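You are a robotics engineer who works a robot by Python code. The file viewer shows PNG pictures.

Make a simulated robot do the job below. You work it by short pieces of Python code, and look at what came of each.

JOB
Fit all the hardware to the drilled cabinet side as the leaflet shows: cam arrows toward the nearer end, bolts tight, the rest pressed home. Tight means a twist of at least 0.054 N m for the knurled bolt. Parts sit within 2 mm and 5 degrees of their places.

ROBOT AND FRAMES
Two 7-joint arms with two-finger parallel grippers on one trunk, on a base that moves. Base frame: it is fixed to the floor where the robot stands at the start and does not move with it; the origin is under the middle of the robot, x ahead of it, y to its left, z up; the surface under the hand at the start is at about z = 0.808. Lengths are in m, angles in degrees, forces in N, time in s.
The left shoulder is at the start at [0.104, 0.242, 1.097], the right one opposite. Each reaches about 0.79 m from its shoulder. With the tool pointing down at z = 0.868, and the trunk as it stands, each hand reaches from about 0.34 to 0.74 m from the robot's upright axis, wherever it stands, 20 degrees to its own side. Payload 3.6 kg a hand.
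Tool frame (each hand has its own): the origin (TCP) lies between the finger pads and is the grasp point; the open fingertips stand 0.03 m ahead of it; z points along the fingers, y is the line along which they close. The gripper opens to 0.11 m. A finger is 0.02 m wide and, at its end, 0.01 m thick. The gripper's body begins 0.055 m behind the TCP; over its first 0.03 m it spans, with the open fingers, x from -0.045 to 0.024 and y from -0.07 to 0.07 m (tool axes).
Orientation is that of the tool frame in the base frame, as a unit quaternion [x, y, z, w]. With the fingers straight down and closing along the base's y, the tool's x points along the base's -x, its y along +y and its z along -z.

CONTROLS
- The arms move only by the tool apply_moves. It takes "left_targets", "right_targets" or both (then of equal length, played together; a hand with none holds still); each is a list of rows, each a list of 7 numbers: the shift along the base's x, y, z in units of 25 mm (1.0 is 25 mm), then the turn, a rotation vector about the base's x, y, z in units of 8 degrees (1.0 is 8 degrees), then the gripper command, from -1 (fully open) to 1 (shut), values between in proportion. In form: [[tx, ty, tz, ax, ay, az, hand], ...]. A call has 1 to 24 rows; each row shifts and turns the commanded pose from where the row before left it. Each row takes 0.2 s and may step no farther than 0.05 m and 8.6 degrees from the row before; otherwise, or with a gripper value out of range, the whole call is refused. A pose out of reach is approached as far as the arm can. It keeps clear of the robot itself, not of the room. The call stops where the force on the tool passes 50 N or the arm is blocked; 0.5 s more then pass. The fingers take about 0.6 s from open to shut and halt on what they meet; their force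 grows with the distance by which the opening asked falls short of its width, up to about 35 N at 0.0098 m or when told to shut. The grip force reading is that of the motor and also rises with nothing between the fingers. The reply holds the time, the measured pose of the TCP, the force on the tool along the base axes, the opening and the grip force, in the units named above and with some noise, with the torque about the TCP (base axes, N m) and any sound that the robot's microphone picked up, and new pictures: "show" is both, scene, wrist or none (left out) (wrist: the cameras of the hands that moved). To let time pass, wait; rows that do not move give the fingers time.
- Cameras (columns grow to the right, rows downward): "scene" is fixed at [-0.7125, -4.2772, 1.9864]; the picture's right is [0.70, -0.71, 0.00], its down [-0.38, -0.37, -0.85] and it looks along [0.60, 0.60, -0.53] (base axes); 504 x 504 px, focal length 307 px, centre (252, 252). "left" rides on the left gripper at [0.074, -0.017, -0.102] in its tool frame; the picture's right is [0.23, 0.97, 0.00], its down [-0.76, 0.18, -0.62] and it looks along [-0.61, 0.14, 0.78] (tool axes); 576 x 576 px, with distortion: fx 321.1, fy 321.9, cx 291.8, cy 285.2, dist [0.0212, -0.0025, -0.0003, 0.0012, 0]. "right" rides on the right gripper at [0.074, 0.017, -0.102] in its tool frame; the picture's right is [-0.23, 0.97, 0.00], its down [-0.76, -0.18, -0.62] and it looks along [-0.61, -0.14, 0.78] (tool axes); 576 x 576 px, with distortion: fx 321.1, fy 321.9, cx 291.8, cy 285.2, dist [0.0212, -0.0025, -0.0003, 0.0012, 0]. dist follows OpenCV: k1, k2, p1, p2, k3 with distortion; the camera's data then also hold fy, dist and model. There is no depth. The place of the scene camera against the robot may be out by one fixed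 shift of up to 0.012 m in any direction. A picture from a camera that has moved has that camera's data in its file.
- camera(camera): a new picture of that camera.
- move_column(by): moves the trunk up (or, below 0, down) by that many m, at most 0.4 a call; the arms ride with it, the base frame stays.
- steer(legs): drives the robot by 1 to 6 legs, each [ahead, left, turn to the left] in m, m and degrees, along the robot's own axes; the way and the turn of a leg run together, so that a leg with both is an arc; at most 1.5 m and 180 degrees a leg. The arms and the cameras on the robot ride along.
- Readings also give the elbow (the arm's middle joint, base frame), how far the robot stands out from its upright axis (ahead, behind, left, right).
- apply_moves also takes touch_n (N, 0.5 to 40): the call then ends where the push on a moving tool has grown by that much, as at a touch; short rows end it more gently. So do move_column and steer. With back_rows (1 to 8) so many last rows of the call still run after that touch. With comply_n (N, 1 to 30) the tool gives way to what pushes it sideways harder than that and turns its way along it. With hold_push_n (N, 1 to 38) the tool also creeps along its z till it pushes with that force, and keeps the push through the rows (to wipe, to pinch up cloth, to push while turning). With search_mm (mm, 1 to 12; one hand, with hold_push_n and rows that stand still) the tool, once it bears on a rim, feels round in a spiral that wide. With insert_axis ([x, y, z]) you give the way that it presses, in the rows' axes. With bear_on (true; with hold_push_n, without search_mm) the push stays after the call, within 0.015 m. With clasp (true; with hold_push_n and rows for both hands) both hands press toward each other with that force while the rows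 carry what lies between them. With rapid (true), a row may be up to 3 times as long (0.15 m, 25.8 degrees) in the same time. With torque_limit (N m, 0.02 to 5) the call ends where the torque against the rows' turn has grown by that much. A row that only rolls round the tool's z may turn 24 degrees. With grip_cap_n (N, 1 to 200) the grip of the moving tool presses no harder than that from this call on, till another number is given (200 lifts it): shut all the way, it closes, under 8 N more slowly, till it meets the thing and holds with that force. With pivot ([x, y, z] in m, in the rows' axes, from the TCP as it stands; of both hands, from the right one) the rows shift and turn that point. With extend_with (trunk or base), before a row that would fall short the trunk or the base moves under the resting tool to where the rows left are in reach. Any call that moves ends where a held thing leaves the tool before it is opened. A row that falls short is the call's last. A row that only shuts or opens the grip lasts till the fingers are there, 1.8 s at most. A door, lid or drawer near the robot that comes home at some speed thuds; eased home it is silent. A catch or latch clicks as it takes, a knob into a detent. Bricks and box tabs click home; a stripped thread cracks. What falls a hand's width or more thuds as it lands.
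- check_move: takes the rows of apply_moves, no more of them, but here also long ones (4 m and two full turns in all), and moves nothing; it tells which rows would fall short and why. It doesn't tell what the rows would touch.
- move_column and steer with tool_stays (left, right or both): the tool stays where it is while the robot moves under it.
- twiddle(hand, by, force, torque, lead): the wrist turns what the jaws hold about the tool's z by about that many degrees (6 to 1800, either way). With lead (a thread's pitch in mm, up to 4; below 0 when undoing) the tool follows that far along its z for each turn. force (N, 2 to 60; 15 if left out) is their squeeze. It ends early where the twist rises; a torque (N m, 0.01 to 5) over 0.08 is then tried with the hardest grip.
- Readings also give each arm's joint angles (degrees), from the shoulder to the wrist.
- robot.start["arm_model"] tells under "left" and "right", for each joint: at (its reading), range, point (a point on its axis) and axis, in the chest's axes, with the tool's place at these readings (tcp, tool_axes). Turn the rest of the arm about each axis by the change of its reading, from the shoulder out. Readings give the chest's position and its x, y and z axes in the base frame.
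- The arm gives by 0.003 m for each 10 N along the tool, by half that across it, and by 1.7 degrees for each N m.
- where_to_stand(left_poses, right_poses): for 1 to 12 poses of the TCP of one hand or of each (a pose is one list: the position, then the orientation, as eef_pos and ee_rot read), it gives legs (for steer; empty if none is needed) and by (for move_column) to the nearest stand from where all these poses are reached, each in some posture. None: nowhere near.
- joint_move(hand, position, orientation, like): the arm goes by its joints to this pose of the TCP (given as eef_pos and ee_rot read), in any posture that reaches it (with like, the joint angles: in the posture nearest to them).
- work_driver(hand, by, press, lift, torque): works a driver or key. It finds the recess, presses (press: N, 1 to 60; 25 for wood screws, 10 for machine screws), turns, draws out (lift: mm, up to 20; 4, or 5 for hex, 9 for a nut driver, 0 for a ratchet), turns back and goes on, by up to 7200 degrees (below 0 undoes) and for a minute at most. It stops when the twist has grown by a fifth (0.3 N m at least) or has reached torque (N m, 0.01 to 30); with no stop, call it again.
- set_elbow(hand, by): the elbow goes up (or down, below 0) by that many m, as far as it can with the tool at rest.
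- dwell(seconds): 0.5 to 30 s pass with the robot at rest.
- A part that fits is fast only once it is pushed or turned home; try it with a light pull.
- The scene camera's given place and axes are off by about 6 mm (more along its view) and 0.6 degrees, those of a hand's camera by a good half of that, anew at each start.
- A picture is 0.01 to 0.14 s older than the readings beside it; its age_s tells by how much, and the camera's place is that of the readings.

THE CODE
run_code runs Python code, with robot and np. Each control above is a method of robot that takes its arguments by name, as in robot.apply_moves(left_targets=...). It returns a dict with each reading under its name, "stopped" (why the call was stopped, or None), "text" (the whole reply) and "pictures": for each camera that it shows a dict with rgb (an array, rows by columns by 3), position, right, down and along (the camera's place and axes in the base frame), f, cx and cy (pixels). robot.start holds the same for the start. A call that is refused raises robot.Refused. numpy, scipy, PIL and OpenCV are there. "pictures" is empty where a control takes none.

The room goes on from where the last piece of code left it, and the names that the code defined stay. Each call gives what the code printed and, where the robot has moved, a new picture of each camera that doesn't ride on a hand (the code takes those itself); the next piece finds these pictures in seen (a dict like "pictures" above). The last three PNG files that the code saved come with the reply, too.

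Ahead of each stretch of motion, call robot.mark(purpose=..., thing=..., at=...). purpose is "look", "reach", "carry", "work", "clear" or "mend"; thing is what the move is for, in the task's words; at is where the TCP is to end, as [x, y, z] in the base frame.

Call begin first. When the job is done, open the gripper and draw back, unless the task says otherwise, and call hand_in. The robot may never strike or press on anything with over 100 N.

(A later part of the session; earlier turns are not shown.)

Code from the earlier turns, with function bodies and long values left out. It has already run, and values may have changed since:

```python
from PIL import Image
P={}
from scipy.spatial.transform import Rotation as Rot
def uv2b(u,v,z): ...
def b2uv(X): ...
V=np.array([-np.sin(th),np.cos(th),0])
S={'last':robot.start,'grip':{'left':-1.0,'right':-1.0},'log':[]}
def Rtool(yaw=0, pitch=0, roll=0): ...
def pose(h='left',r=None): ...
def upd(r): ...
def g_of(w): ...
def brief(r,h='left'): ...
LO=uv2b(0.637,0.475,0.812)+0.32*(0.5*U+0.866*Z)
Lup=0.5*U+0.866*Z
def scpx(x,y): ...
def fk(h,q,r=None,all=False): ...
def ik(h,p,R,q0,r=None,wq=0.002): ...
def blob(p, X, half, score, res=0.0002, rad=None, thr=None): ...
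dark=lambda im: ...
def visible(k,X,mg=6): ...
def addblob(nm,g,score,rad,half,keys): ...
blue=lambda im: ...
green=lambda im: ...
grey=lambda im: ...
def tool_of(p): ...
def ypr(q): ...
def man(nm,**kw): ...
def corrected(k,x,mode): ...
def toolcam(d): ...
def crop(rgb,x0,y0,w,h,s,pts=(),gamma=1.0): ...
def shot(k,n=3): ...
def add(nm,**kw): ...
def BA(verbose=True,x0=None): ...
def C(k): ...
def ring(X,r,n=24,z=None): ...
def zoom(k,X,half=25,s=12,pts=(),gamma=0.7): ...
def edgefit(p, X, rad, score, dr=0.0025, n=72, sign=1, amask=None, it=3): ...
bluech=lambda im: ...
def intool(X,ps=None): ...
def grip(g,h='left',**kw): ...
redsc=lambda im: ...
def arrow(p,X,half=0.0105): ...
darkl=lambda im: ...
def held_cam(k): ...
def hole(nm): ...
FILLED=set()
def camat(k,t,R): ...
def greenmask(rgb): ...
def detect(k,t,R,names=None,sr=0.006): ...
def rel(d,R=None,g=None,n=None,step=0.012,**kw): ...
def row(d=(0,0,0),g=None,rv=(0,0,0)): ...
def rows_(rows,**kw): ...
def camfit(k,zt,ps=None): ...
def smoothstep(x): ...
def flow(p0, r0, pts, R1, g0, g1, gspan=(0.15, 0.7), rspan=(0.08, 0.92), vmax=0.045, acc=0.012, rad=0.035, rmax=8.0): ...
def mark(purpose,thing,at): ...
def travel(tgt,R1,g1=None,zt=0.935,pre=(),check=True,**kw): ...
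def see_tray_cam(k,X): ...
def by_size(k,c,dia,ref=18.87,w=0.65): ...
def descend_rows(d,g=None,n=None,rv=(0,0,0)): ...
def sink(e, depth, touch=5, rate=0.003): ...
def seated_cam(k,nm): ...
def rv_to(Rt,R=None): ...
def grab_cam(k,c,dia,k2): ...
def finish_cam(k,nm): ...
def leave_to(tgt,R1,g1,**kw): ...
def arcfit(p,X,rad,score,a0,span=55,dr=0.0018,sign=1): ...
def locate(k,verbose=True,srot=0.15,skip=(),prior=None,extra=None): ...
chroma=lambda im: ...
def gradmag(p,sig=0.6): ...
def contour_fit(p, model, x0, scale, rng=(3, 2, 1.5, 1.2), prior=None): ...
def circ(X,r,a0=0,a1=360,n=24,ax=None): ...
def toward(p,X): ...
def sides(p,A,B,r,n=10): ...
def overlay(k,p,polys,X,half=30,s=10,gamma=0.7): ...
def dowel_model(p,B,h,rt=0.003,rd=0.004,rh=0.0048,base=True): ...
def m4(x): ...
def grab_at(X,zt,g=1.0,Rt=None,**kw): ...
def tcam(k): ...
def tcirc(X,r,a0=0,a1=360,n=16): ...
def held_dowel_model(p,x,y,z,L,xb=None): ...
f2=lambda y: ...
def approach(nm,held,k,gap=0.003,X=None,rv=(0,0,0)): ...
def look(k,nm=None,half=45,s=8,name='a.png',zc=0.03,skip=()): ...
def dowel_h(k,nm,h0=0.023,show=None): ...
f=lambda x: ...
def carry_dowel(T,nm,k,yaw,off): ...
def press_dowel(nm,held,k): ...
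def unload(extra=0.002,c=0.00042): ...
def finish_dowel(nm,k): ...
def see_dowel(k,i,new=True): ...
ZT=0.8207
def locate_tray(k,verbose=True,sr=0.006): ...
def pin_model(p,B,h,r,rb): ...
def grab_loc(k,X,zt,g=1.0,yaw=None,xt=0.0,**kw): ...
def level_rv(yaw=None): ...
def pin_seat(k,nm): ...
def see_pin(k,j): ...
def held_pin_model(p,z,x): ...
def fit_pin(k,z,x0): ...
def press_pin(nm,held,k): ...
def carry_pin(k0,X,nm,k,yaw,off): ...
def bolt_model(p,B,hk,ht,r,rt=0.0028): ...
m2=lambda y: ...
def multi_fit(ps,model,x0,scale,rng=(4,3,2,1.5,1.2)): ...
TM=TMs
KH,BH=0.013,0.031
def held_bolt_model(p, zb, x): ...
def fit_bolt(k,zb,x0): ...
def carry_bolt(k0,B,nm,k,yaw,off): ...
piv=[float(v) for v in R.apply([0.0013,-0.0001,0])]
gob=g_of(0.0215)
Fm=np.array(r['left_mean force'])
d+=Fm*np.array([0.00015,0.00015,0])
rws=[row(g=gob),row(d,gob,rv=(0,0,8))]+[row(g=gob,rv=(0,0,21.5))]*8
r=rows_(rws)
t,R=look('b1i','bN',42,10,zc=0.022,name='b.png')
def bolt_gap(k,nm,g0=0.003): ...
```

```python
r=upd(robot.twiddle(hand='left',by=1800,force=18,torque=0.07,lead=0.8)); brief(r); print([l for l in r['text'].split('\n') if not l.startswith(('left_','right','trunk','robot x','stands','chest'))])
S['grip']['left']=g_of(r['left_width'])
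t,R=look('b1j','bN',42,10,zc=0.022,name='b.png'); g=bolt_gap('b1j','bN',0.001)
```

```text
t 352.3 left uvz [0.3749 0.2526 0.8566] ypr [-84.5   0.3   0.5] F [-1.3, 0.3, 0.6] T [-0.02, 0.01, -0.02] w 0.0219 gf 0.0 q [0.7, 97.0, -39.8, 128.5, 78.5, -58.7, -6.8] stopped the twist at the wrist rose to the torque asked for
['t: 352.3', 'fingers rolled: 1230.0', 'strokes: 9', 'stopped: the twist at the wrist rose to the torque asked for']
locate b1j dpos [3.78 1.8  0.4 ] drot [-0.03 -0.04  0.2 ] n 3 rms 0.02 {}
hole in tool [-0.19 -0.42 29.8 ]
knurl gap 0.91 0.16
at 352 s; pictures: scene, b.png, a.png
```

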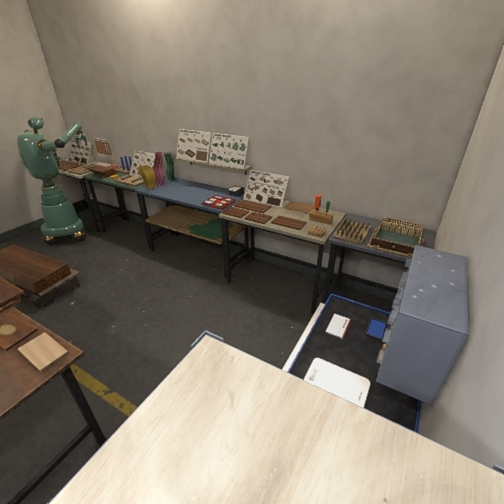

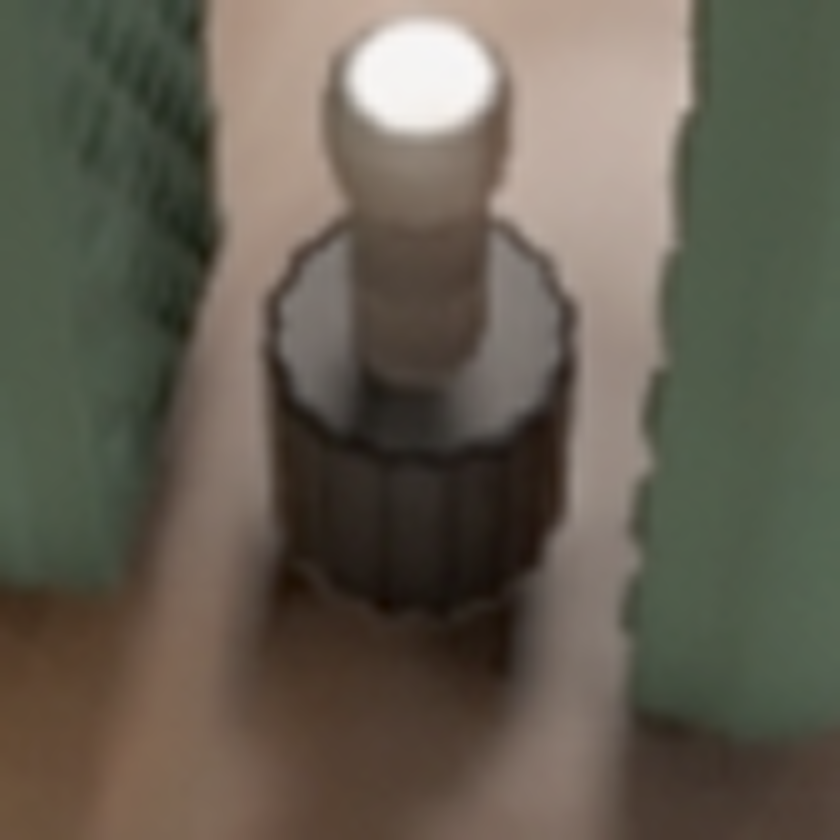

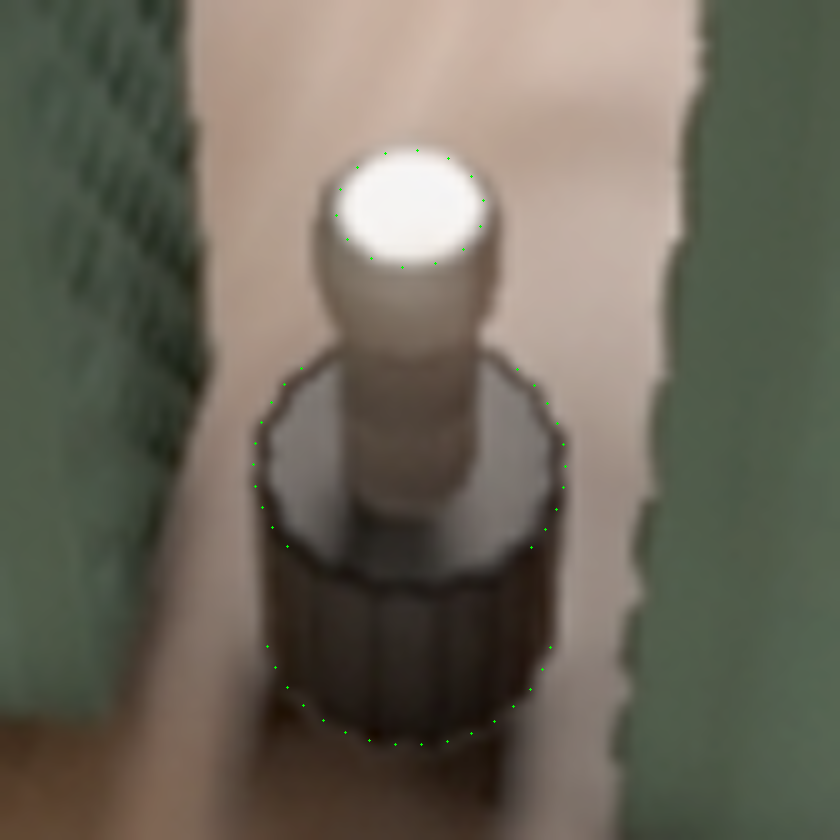

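```python
def tz(n=4):
    v=[S['last']['left_ft_torque'][2]]
    for i in range(n-1): v.append(upd(robot.dwell(seconds=0.5))['left_ft_torque'][2])
    return float(np.mean(v)),v
r=rows_([row(g=1.0),row(g=1.0)],grip_cap_n=22)
print('base',tz(5))
for i in range(3):
    r=rows_([row(rv=(0,0,-3)),row()])
    m,v=tz(4); print('Tz',round(m,3),v)
    if m>0.085: break
t,R=look('b1k','bN',42,10,zc=0.022,name='b.png')
```

```text
t 353.3 left uvz [0.3754 0.2534 0.8575] ypr [-84.2   0.3   0.5] F [-0.8, -0.4, 2.0] T [0.01, 0.01, 0.01] w 0.0125 gf 20.8 q [0.8, 97.1, -39.6, 128.5, 78.9, -59.0, -6.9] stopped None
   | left_mean force: [-0.59, 0.04, 0.71]
base (0.01, [0.01, 0.0, 0.0, 0.0, 0.04])
t 355.8 left uvz [0.3755 0.2534 0.8574] ypr [-86.7   0.4   0.4] F [-0.6, -0.4, 0.8] T [-0.03, 0.01, 0.06] w 0.0125 gf 19.9 q [0.7, 97.0, -39.5, 128.4, 79.2, -59.0, -9.5] stopped None
Tz 0.058 [0.06, 0.05, 0.08, 0.04]
t 357.9 left uvz [0.3754 0.2534 0.8574] ypr [-89.7   0.4   0.6] F [-1.3, 0.9, 0.7] T [-0.04, -0.01, 0.11] w 0.0125 gf 20.5 q [0.6, 97.3, -39.7, 128.5, 78.7, -58.1, -12.6] stopped None
Tz 0.08 [0.11, 0.07, 0.07, 0.07]
t 360.0 left uvz [0.3753 0.253  0.8574] ypr [-93.    0.4   0.8] F [-0.4, 0.6, 0.6] T [-0.01, 0.11, 0.18] w 0.0125 gf 20.2 q [0.4, 97.2, -39.5, 128.6, 78.4, -58.5, -15.4] stopped None
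Tz 0.122 [0.18, 0.12, 0.11, 0.08]
locate b1k dpos [3.23 0.88 0.18] drot [0.02 0.07 0.14] n 4 rms 0.05 {}
hole in tool [ 0.31 -0.24 30.38]
at 361 s; pictures: scene, b.png
```

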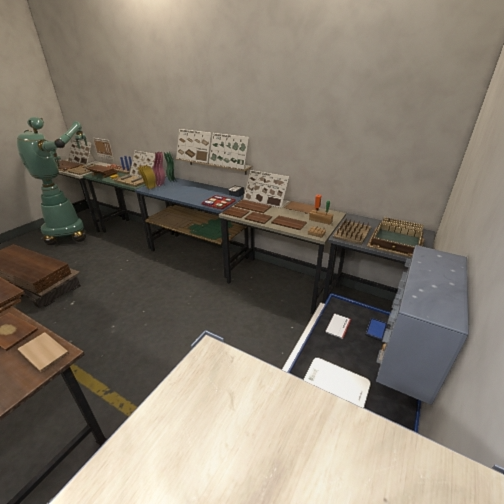

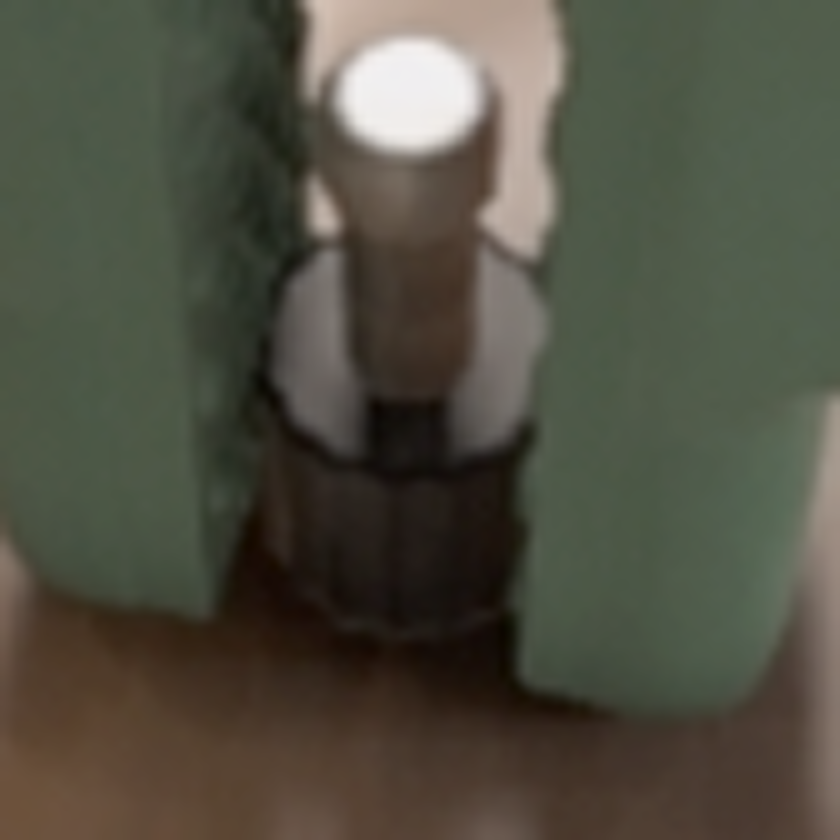

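```python
mark('clear','knurled bolt',pose()[0])
r=rows_([row(g=g_of(0.026))],grip_cap_n=200)
FILLED.add('bN'); t,R=look('b1l','bN',42,10,zc=0.022,name='b.png'); g=bolt_gap('b1l','bN',0.001)
print('elbow',b2uv(r['left_elbow']))
def simpath(ways,q=None):
    q=np.array(S['last']['left_joint angles']) if q is None else q; p0,r0=pose()
    for w in ways:
        for f in np.linspace(0.1,1,10):
            q,e1,e2=ik('left',p0+(w[0]-p0)*f,Rot.from_rotvec((w[1]*r0.inv()).as_rotvec()*f)*r0,q)
        p0,r0=w; print(np.round(q),round(e1,4),'elbow',np.round(b2uv(fk('left',q,all=True)[2][3]),3))
simpath([(uv2b(0.375,0.253,0.93),Rtool(-93)),(uv2b(0.42,0.14,0.93),Rtool(-70)),(uv2b(0.4375,-0.2115,0.93),Rtool(-20)),(uv2b(0.4375,-0.2115,0.85),Rtool(-20))])
```

```text
t 362.0 left uvz [0.3758 0.2529 0.8573] ypr [-93.    0.4   0.8] F [0.1, -0.2, -0.4] T [0.02, -0.01, 0.0] w 0.0265 gf 0.1 q [0.4, 97.2, -39.5, 128.5, 78.5, -58.4, -15.5] stopped None
   | left_mean force: [-0.17, -0.19, 0.17]
locate b1l dpos [ 2.76  1.38 -0.39] drot [0.02 0.06 0.15] n 4 rms 0.07 {}
hole in tool [-0.04 -0.33 29.71]
knurl gap 0.82 0.16
elbow [0.25001899 0.4274308  1.2403    ]
[  6. 112. -39. 136.  91. -55. -19.] 0.0 elbow [0.245 0.417 1.32 ]
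[  24.   68.  -31.  132.  106. -118.   36.] 0.0 elbow [0.279 0.392 1.103]
[  65.    6.  -69.   89.  105. -131.  116.] 0.0 elbow [0.404 0.071 1.065]
[  55.    4.  -68.   82.   87. -120.  103.] 0.0 elbow [0.374 0.07  1.023]
at 362 s; pictures: scene, b.png, a.png
```

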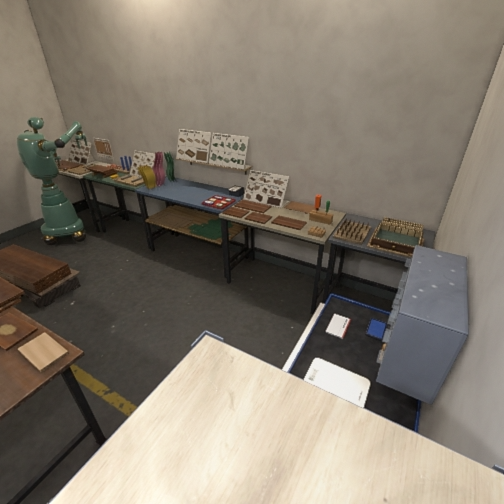

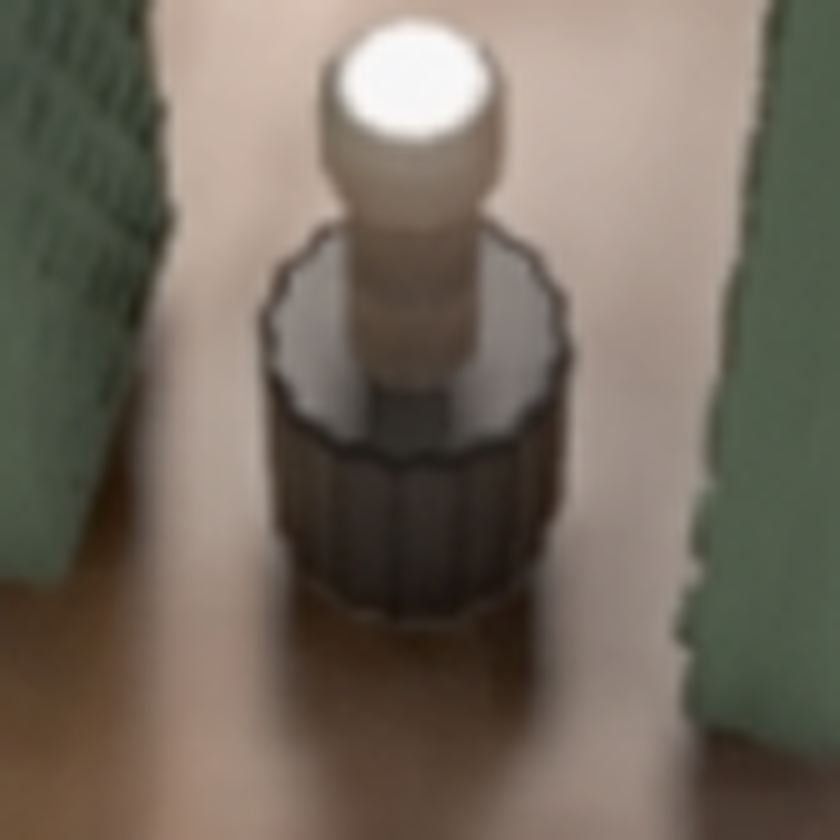

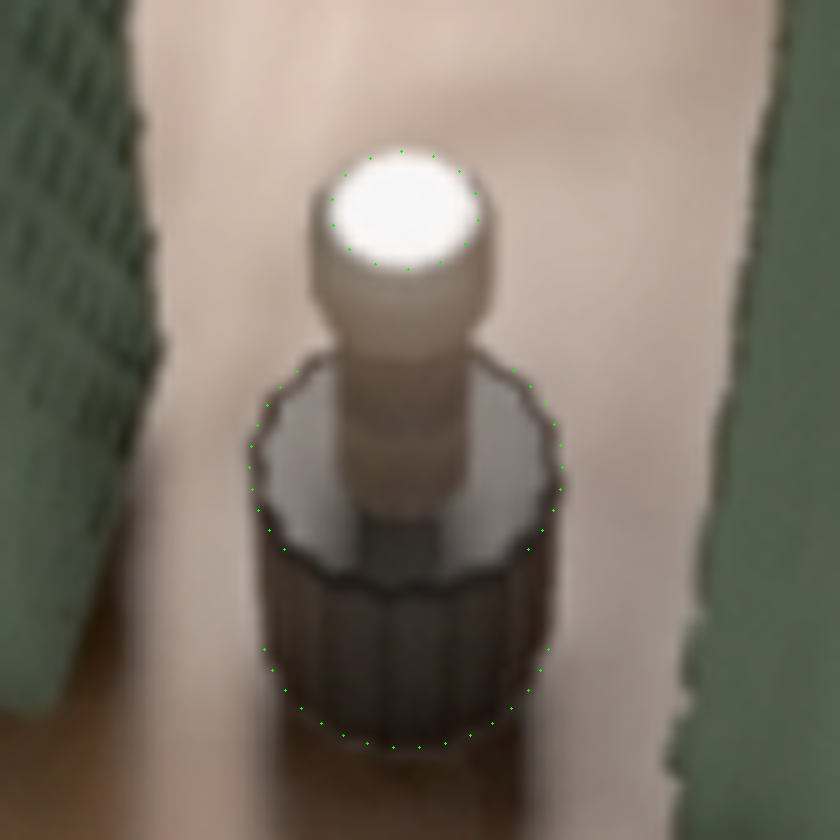

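```python
mark('reach','knurled bolt',uv2b(0.4385,-0.2126,0.852))
r=travel(uv2b(0.4368,-0.2115,0.895),Rtool(-20),g_of(0.026),zt=0.935); print('elbow',b2uv(r['left_elbow']))
shot('b2a'); t,R=locate_tray('b2a'); p=camat('b2a',t,R)
m2=lambda y:bolt_model(p,uv2b(y[0],y[1],ZT+0.0006),KH,BH,0.0068,0.0029)
y,e=contour_fit(p,m2,[0.4385,-0.2126],np.array([1e-3]*2),rng=(3,2,1.5,1.2)); print(np.round(y*1000,2),e, np.round(intool(uv2b(y[0],y[1],ZT),(t,R))*1000,2))
Image.fromarray(overlay('b2a',p,m2(y),uv2b(y[0],y[1],ZT+0.016),30,10)).save('a.png')
Image.fromarray(crop(P['b2a']['rgb'],0,0,576,400,2,(),0.8)[::-1,::-1]).save('b.png')
```

```text
t 365.9 left uvz [ 0.4364 -0.2115  0.895 ] ypr [-20.3  -0.    0. ] F [-0.7, 0.2, 0.8] T [0.01, -0.01, -0.02] w 0.0265 gf 0.1 q [59.4, 5.4, -67.6, 86.9, 97.0, -128.7, 110.8] stopped None
elbow [0.39002965 0.0693929  1.0409    ]
tray b2a dpos [2.34 0.03 0.21] drot [0.14 0.06 0.22] ['td1', 'td2', 'td3', 'tp1', 'tp2', 'tp3'] rms 0.08
[ 438.55 -212.45] 0.13686285443850355 [-0.24 -1.12 74.5 ]
at 366 s; pictures: scene, a.png, b.png
```

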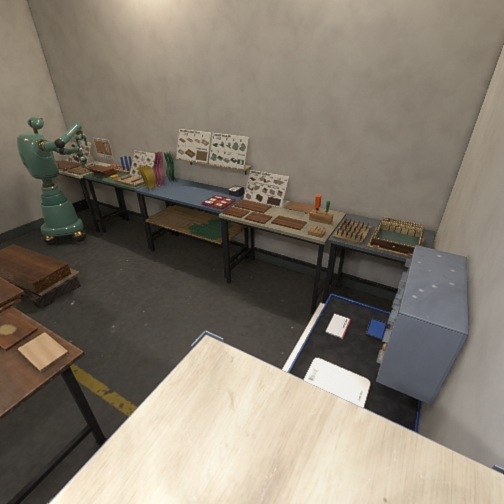

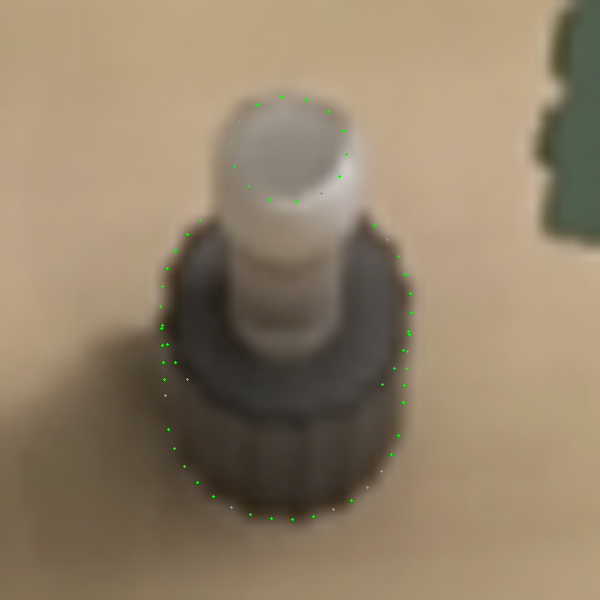

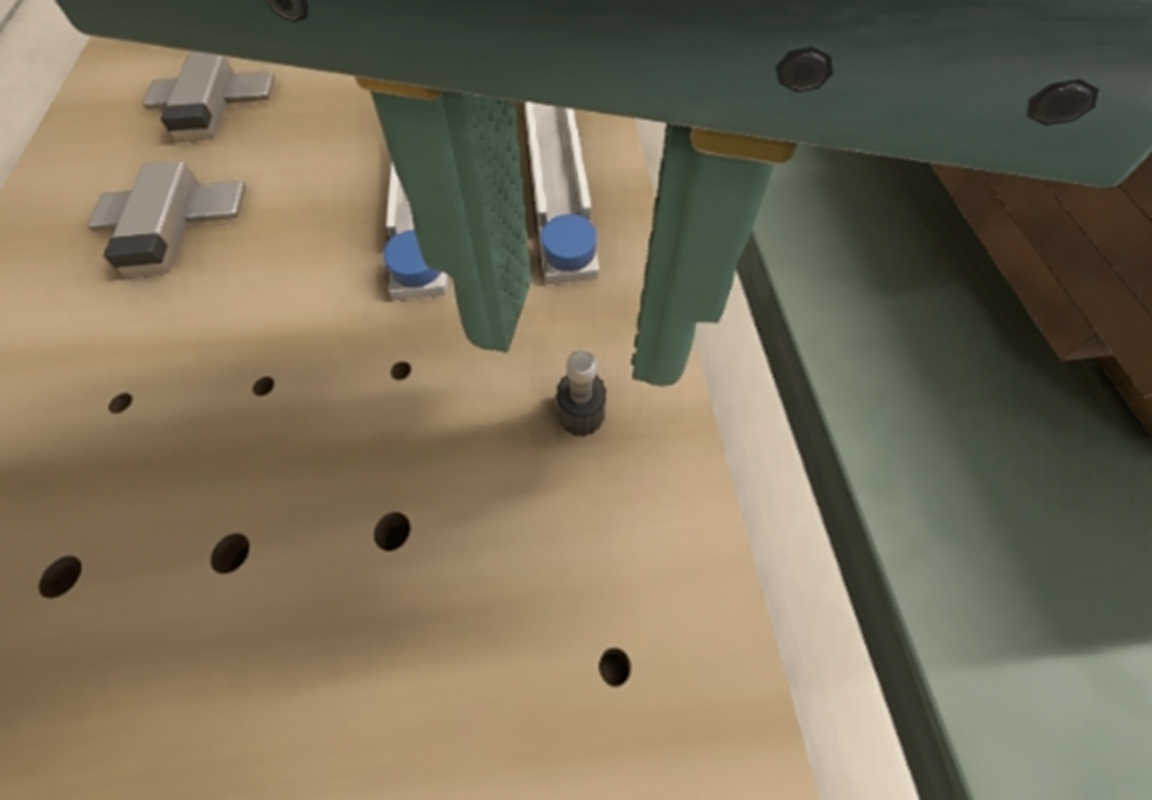

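```python
c0,rb,*_=blob(p,uv2b(0.3785,-0.2126,ZT),0.008,dark,rad=0.003); c,rr_,e=edgefit(p,c0,rb,darkl,dr=0.0012); print(b2uv(c),rr_*2000); TM['tb0']=(c,rr_)
def carry_bolt(k0,B,nm,k,yaw,off):
    r=grab_loc(k0,B,0.0315); assert 0.011<r['left_width']<0.015 and r['left_finger_force']>25
    shot(k+'g'); tg,Rg=locate_tray(k+'g'); bt=intool(B,(tg,Rg)); print('seat in tool, by tray',np.round(bt*1000,2),'elbow',b2uv(r['left_elbow']))
    mark('carry','knurled bolt',hole(nm)+[0,0,0.038])
    r=travel(hole(nm)+[0,0,0.064]-off,Rtool(yaw),zt=0.94)
    shot(k); S['k']=k; t,R=locate(k); print('hole in tool',np.round(intool(hole(nm),(t,R))*1000,2),list(P[k]['det']))
    held,im=fit_bolt(k,bt[2]-0.0008,bt[0]); h0,im0=fit_bolt(k+'g',bt[2]-0.0008,bt[0]); Image.fromarray(np.hstack([im,im0])).save('a.png'); print([l for l in r['text'].split('\n') if 'allow' in l]); return held,bt
held,bt=carry_bolt('b2a',uv2b(y[0],y[1],ZT),'bF','b2c',30,uv2b(0.0015,0.003,0))
```

```text
[ 0.37834862 -0.21232117  0.8207    ] 6.948348377922501
t 367.9 left uvz [ 0.4379 -0.2121  0.8511] ypr [-20.3  -0.    0. ] F [0.3, 0.1, 1.3] T [-0.02, -0.01, 0.02] w 0.0119 gf 34.7 q [54.9, 4.6, -67.7, 82.3, 87.6, -121.6, 102.9] stopped None
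   | left_mean force: [0.05, -0.32, -0.22]
tray b2cg dpos [1.05 0.02 0.08] drot [0.03 0.14 0.15] ['td2', 'td3', 'tp2', 'tp3', 'tb0'] rms 0.08
seat in tool, by tray [ 0.22 -0.45 30.48] elbow [0.37082825 0.07087827 1.0196    ]
t 371.7 left uvz [0.5667 0.2506 0.891 ] ypr [30.3  0.   0.1] F [-0.1, 0.1, -0.9] T [0.03, 0.01, 0.02] w 0.0119 gf 34.9 q [39.2, 66.1, -39.8, 91.3, 102.2, -103.8, 94.6] stopped None
locate b2c dpos [1.54 3.36 0.81] drot [-0.07 -0.07  0.1 ] n 6 rms 0.09 {}
hole in tool [-0.33 -0.2  64.61] ['bF', 'r1F', 'bump', 'pF1', 'pF3', 'pF4']
b2c head xy, knurl xy [ 0.13  0.05  0.32 -0.14] 0.16 tip [ 0.37 -0.18]
b2cg head xy, knurl xy [ 0.07 -0.04  0.21 -0.06] 0.12 tip [ 0.25 -0.06]
["left joints allow a turn about the tool's z of: [270.0, -80.0]"]
at 372 s; pictures: scene, a.png
```

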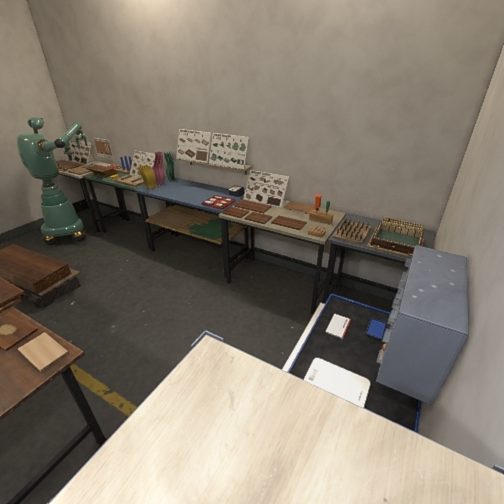

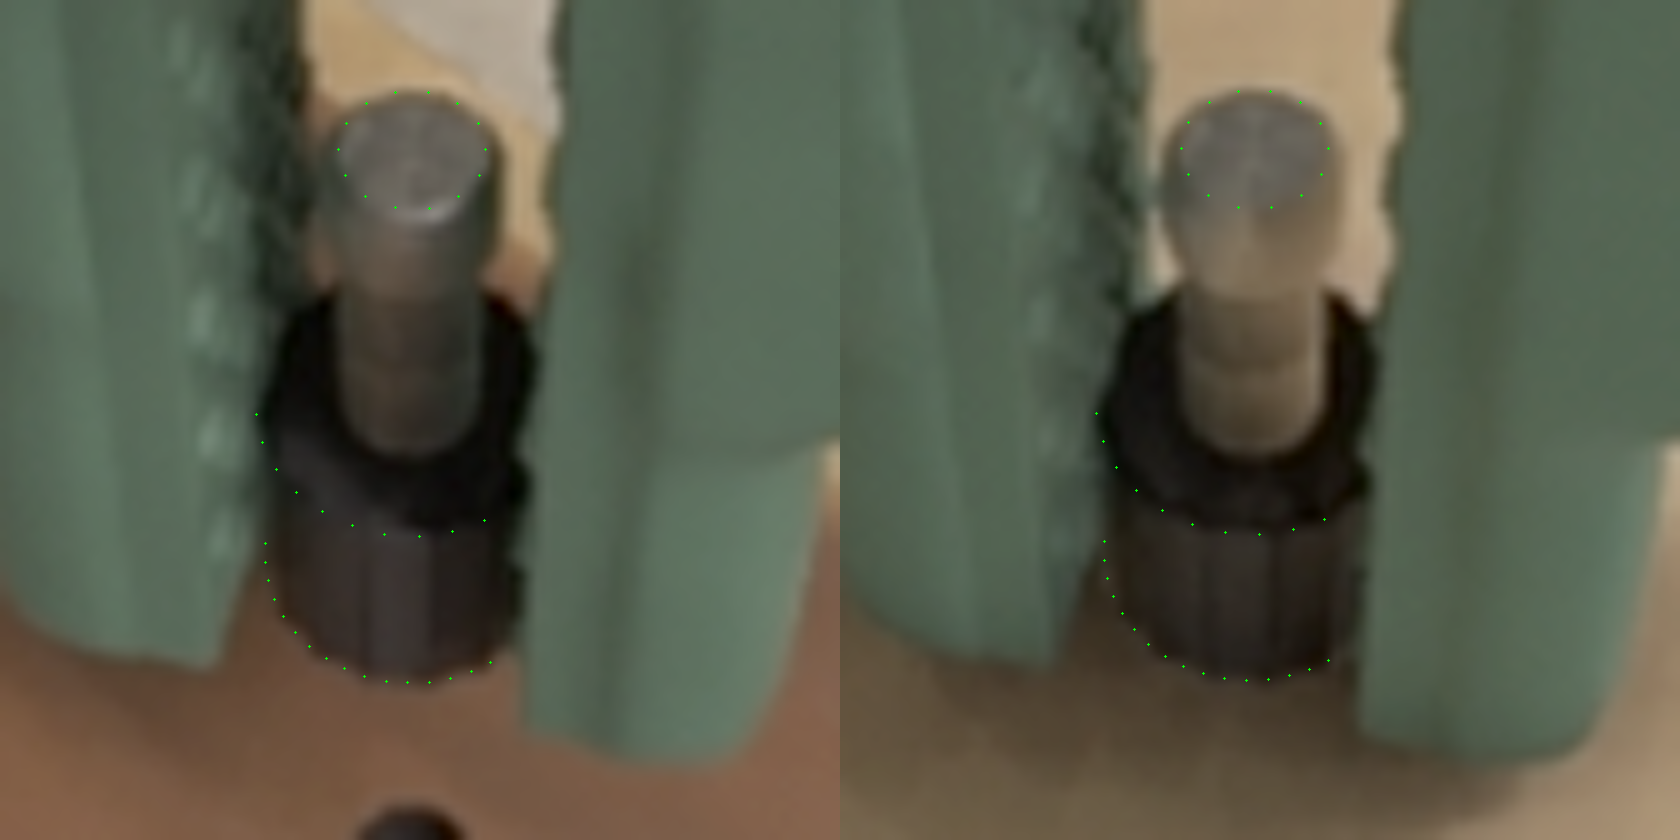

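```python
held=np.array([0.0003,-0.0001,0.0391])
e=approach('bF',held,'b2d',gap=0.003,rv=level_rv())
mark('work','knurled bolt',hole('bF')+[0,0,0.031])
r=sink(e,-e[2]+0.007,touch=5,rate=0.002)
t,R=look('b2e','bF',42,10,zc=0.022,name='b.png'); h=intool(hole('bF'),(t,R))
if h[2]<0.036:
    piv=[float(v) for v in R.apply([0.0003,-0.0001,0])]
    r=rows_([row(rv=(0,0,-8))]+[row(rv=(0,0,-16))]*10+[row(rv=(0,0,-12))],hold_push_n=4,pivot=piv,torque_limit=0.1)
    t,R=look('b2f','bF',42,10,zc=0.022,name='a.png'); print(b2uv(r['left_elbow']))
```

```text
t 372.9 left uvz [0.5668 0.2508 0.8687] ypr [30.3  0.1 -0.4] F [-0.8, -0.1, -0.4] T [0.03, 0.0, 0.02] w 0.0119 gf 34.7 q [37.2, 64.6, -39.8, 89.1, 99.1, -100.1, 91.8] stopped None
locate b2d dpos [1.85 3.48 0.65] drot [-0.07 -0.04  0.09] n 4 rms 0.15 {}
left to go [-0.08  0.17 -3.05]
t 374.5 left uvz [0.5669 0.2514 0.8605] ypr [30.3  0.  -0.3] F [1.6, 1.9, 2.7] T [0.05, 0.05, -0.01] w 0.0119 gf 35.0 q [36.8, 63.8, -40.0, 88.0, 98.0, -99.1, 91.0] stopped None
locate b2e dpos [2.01 3.06 0.84] drot [-0.06 -0.06  0.08] n 4 rms 0.1 {}
hole in tool [ 0.54 -0.09 34.14]
t 377.4 left uvz [0.5668 0.251  0.8601] ypr [-149.6    0.2   -0.2] F [-1.2, 0.6, 4.8] T [-0.01, 0.01, 0.02] w 0.0119 gf 34.7 q [34.1, 61.8, -35.2, 87.9, 97.3, -102.8, -88.0] stopped None
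locate b2f dpos [2.26 3.03 0.8 ] drot [ 0.   -0.    0.02] n 1 rms 0.0 {}
hole in tool [-0.26 -0.09 33.7 ]
[0.30369022 0.36875372 1.086     ]
at 377 s; pictures: scene, b.png, a.png
```

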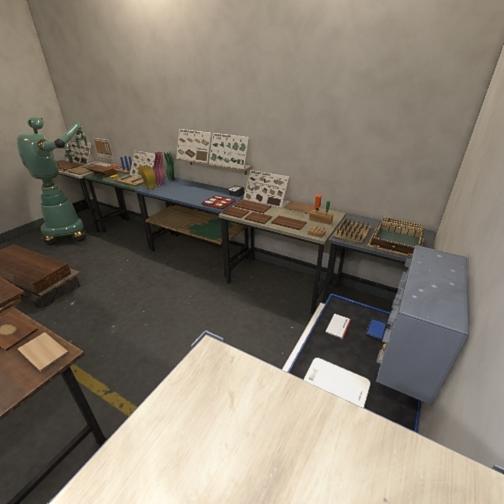

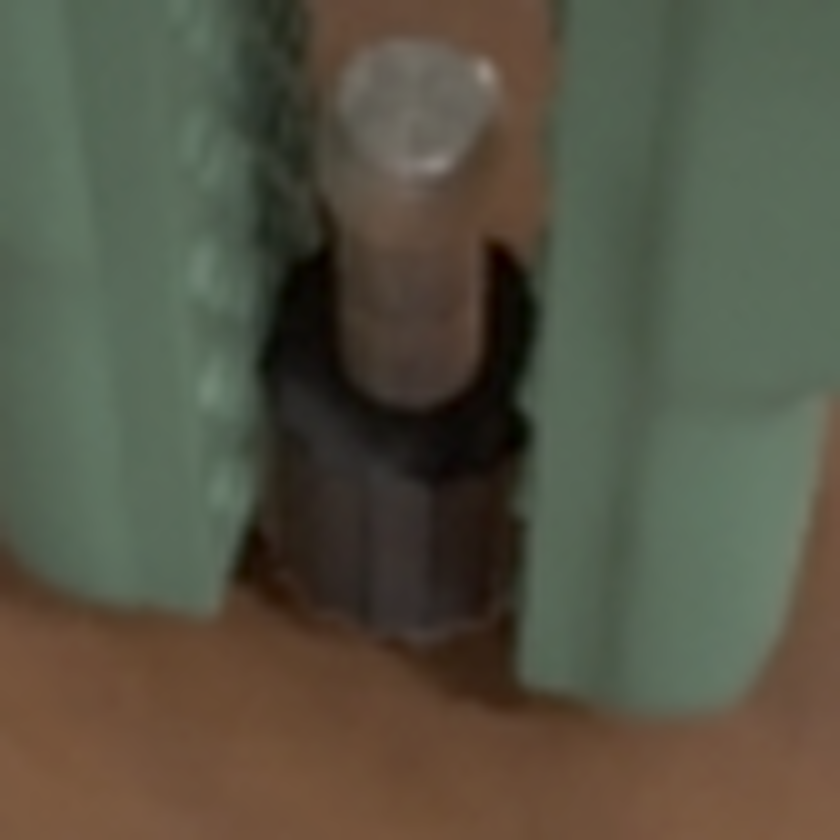

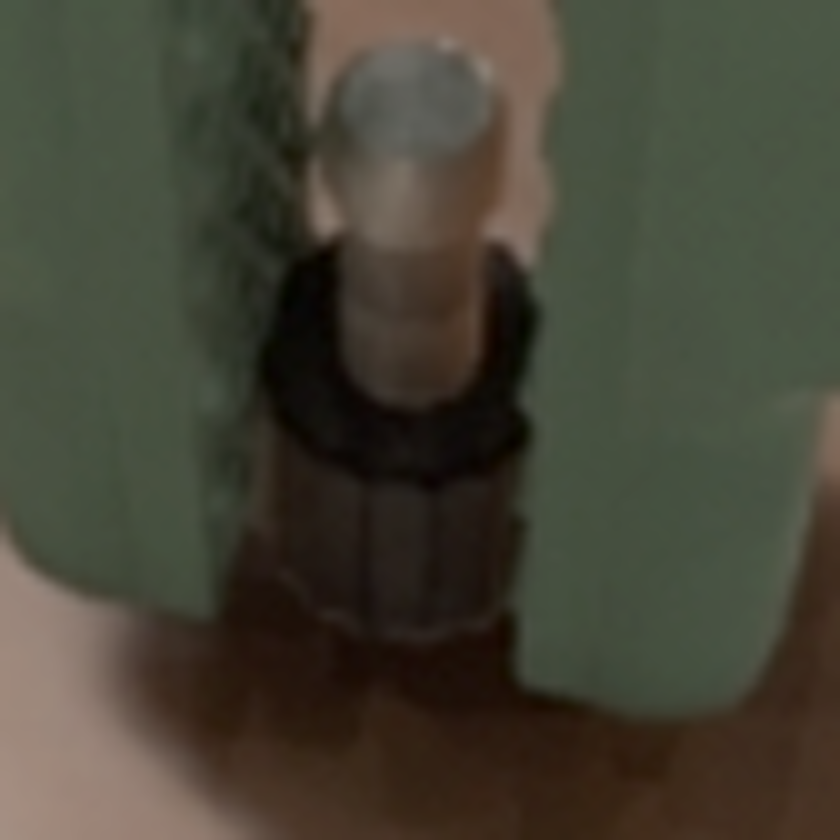

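```python
brief(S['last'])
mark('work','knurled bolt (far): light pull to check the thread has caught',pose()[0]+[0,0,0.003])
r=rows_([row((0,0,0.0015)),row((0,0,0.0014)),row(),row()])
print(r['text'])
```

```text
t 377.4 left uvz [0.5668 0.251  0.8601] ypr [-149.6    0.2   -0.2] F [-1.2, 0.6, 4.8] T [-0.01, 0.01, 0.02] w 0.0119 gf 34.7 q [34.1, 61.8, -35.2, 87.9, 97.3, -102.8, -88.0] stopped None
t 378.3 left uvz [0.5668 0.251  0.8601] ypr [-149.6    0.3   -0.2] F [-1.6, 0.4, -3.2] T [-0.02, 0.01, 0.01] w 0.0119 gf 35.0 q [34.1, 61.9, -35.2, 88.1, 97.4, -102.9, -87.9] stopped None
   | left_mean force: [-1.34, -0.12, -4.0]
t: 378.3
left_eef_pos: [0.4791, 0.3933, 0.8601]
left_ee_rot: [0.921, 0.39, -0.003, -0.001]
left_force: [-1.6, 0.4, -3.2]
left_mean force: [-1.34, -0.12, -4.0]
left_ft_torque: [-0.02, 0.01, 0.01]
left_width: 0.0119
left_finger_force: 35.0
left_joint angles: [34.1, 61.9, -35.2, 88.1, 97.4, -102.9, -87.9]
left_elbow: [0.1968, 0.4366, 1.0891]
right_eef_pos: [0.4071, -0.5117, 1.2203]
right_ee_rot: [0.46, 0.888, 0.001, 0.0]
right_force: [-0.7, 0.0, 0.1]
right_mean force: [-0.22, 0.05, -0.06]
right_ft_torque: [-0.02, 0.0, -0.01]
right_width: 0.1102
right_finger_force: 0.0
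right_joint angles: [146.3, 78.0, -110.7, 105.0, -135.6, 151.6, -159.4]
right_elbow: [0.1668, -0.6146, 1.2837]
left joints allow a turn about the tool's z of: [80.0, -260.0]
trunk travel left (down, up): [-0.337, 0.426]
robot x, y, heading: [0.0393, -0.0726, -0.2]
stands out: [0.501, 0.312, 0.579, 0.607]
chest position: [0.0806, -0.0711, 1.2242]
chest axes: [[0.9931, -0.0002, -0.1169], [0.0002, 1.0, -0.0002], [0.1169, 0.0002, 0.9931]]
at 378 s; pictures: scene
```

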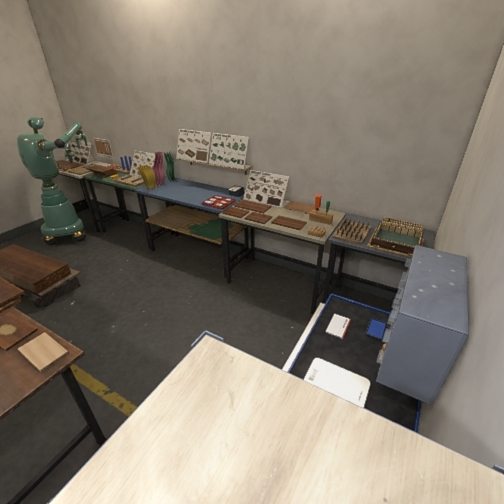

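```python
print(type(S['log']),len(S['log']))
print(S['log'][-3:] if isinstance(S['log'],list) else S['log'])
print([k for k in P.keys()])
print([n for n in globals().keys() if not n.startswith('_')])
shot('b2g')
Image.fromarray(P['b2g']['rgb'].astype(np.uint8)).resize((1000,1000)).save('a.png')
```

```text
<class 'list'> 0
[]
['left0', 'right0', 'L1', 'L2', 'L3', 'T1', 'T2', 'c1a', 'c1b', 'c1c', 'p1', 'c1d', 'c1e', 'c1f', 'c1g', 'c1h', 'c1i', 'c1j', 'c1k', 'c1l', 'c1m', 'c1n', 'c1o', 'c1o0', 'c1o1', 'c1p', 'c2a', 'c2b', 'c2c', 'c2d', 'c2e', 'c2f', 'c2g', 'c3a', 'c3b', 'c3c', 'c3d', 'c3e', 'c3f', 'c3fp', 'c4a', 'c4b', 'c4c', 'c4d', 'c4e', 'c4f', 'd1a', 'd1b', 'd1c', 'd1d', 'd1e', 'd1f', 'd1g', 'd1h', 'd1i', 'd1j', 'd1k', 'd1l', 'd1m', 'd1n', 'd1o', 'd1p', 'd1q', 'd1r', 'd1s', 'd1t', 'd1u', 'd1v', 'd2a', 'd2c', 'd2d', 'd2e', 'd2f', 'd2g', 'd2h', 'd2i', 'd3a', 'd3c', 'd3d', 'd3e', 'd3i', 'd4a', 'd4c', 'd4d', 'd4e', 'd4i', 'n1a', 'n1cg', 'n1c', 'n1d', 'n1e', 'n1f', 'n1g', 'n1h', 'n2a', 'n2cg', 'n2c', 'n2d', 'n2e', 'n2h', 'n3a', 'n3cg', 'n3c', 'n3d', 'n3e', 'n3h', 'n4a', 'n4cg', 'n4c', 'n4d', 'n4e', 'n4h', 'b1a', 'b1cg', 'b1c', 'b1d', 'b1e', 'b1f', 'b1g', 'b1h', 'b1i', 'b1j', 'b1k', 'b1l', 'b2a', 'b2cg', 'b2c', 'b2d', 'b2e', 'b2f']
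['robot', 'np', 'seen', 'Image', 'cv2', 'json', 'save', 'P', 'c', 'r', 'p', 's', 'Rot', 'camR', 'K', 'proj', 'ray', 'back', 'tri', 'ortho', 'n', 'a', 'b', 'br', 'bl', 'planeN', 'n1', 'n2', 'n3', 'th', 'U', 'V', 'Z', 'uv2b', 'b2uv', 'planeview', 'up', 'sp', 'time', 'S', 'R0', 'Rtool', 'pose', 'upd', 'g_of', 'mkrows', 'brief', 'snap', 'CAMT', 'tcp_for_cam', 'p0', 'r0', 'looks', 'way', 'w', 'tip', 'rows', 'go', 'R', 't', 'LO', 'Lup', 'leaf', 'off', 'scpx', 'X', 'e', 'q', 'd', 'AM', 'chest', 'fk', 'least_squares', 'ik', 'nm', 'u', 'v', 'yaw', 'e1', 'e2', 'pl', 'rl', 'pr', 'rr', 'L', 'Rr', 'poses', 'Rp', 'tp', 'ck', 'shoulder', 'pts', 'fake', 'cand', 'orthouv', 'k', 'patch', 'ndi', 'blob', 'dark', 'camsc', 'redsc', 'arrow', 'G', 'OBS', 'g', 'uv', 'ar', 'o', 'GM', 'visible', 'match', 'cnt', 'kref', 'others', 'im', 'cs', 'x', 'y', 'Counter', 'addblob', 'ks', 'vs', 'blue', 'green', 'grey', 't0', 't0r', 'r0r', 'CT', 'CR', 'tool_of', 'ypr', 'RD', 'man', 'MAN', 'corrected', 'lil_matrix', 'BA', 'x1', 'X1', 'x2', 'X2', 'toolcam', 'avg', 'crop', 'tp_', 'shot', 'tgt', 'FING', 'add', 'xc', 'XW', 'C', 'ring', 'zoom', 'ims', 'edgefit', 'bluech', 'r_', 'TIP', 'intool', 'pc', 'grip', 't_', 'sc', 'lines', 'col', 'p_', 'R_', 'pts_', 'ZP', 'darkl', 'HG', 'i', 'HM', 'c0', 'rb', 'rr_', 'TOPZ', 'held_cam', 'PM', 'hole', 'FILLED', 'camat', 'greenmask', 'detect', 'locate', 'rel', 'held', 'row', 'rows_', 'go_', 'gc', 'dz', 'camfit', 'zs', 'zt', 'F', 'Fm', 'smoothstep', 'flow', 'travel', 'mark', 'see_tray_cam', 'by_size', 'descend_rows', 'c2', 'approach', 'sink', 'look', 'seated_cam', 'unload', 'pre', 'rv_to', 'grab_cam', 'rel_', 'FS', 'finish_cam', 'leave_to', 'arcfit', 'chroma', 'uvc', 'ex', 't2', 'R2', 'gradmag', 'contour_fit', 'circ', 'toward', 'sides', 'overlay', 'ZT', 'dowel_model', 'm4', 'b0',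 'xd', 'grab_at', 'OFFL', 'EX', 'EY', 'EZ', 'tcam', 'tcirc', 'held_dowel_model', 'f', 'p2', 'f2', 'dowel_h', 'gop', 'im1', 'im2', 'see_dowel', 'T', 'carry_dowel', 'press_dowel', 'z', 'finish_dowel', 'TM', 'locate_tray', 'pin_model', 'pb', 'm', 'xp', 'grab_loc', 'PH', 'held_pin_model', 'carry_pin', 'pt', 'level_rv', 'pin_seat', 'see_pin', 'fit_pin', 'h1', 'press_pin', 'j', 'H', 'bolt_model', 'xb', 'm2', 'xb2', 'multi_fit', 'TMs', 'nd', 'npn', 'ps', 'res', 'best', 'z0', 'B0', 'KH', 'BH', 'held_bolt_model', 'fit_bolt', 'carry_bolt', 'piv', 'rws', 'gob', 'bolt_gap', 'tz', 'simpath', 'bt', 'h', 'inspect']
at 378 s; pictures: a.png
```

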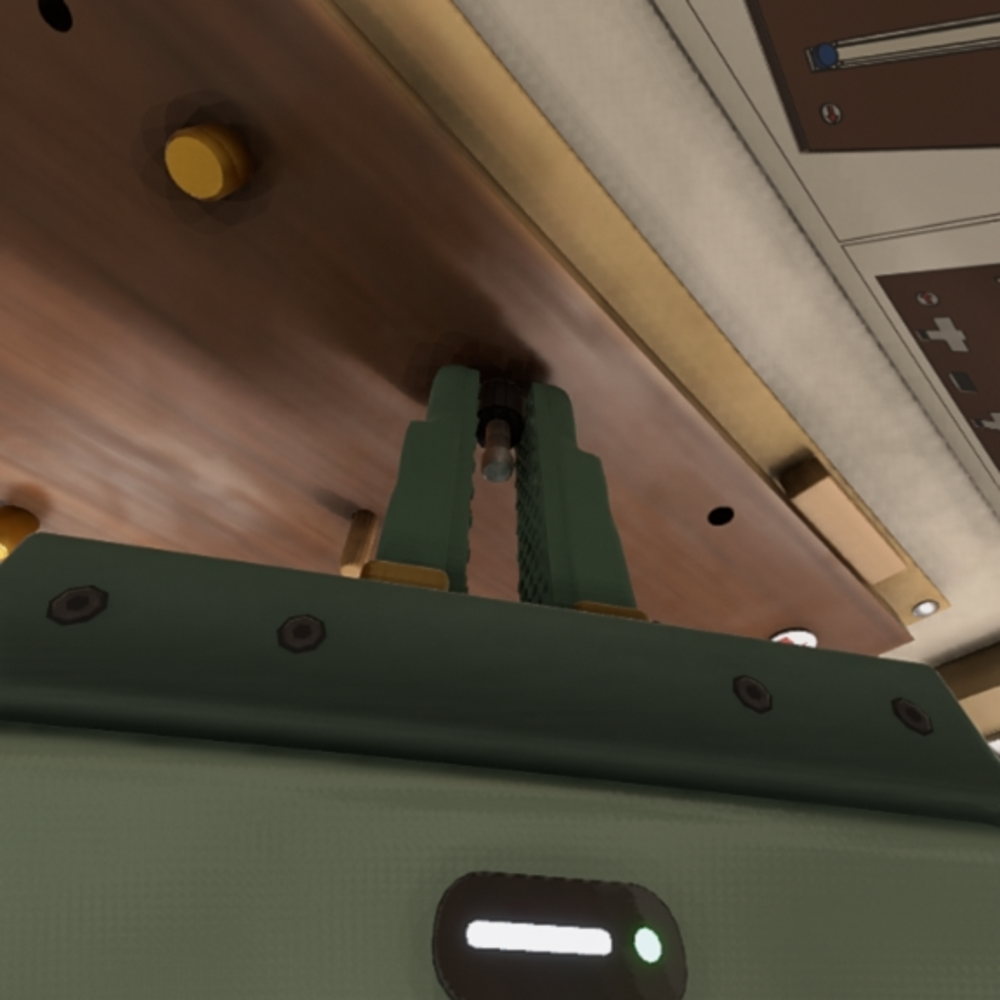

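```python
print(b2uv(LO),b2uv(Lup))
nL=np.cross(V,Lup); nL/=np.linalg.norm(nL); print(b2uv(nL))
t,R=pose()
for yaw in (-120,-150,-180,-210):
    Rt=Rtool(yaw); c=t+Rt.apply([0.074,-0.017,-0.102]); print(yaw,np.round(b2uv(c),3),round(float(np.dot(c-LO,nL)),3))
```

```text
[0.797   0.475   1.08912] [ 5.00000000e-01 -6.10357493e-18  8.66000000e-01]
[ 8.66019053e-01 -5.06842504e-18 -5.00011000e-01]
-120 [0.589 0.324 0.962] -0.117
-150 [0.622 0.303 0.962] -0.088
-180 [0.641 0.268 0.962] -0.072
-210 [0.639 0.229 0.962] -0.073
at 378 s; pictures: none, as the robot has not moved
```

```python
mark('work','knurled bolt (far): screw it down',pose()[0]-[0,0,0.003])
go_b=g_of(0.0215)
rws=[row((0,0,-0.0012),go_b),row(g=go_b)]+[row(g=go_b,rv=(0,0,x)) for x in (12,21,21.5,21.5,21.5,21.5,21.5,21,12,6.5)]
r=rows_(rws)
look('b2h','bF'); g=bolt_gap('b2h','bF',0.004)
```

```text
t 381.1 left uvz [0.5666 0.2515 0.8614] ypr [30.4  0.1 -0. ] F [0.4, -0.1, 0.2] T [0.01, 0.04, -0.02] w 0.0216 gf 0.1 q [39.1, 64.9, -44.0, 88.2, 98.5, -97.1, 91.2] stopped None
locate b2h dpos [ 2.03  2.26 -0.3 ] drot [-0.26 -0.04  0.04] n 4 rms 0.1 {}
hole in tool [-0.08  0.36 33.9 ]
knurl gap 4.22 0.39
at 381 s; pictures: scene, a.png
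```

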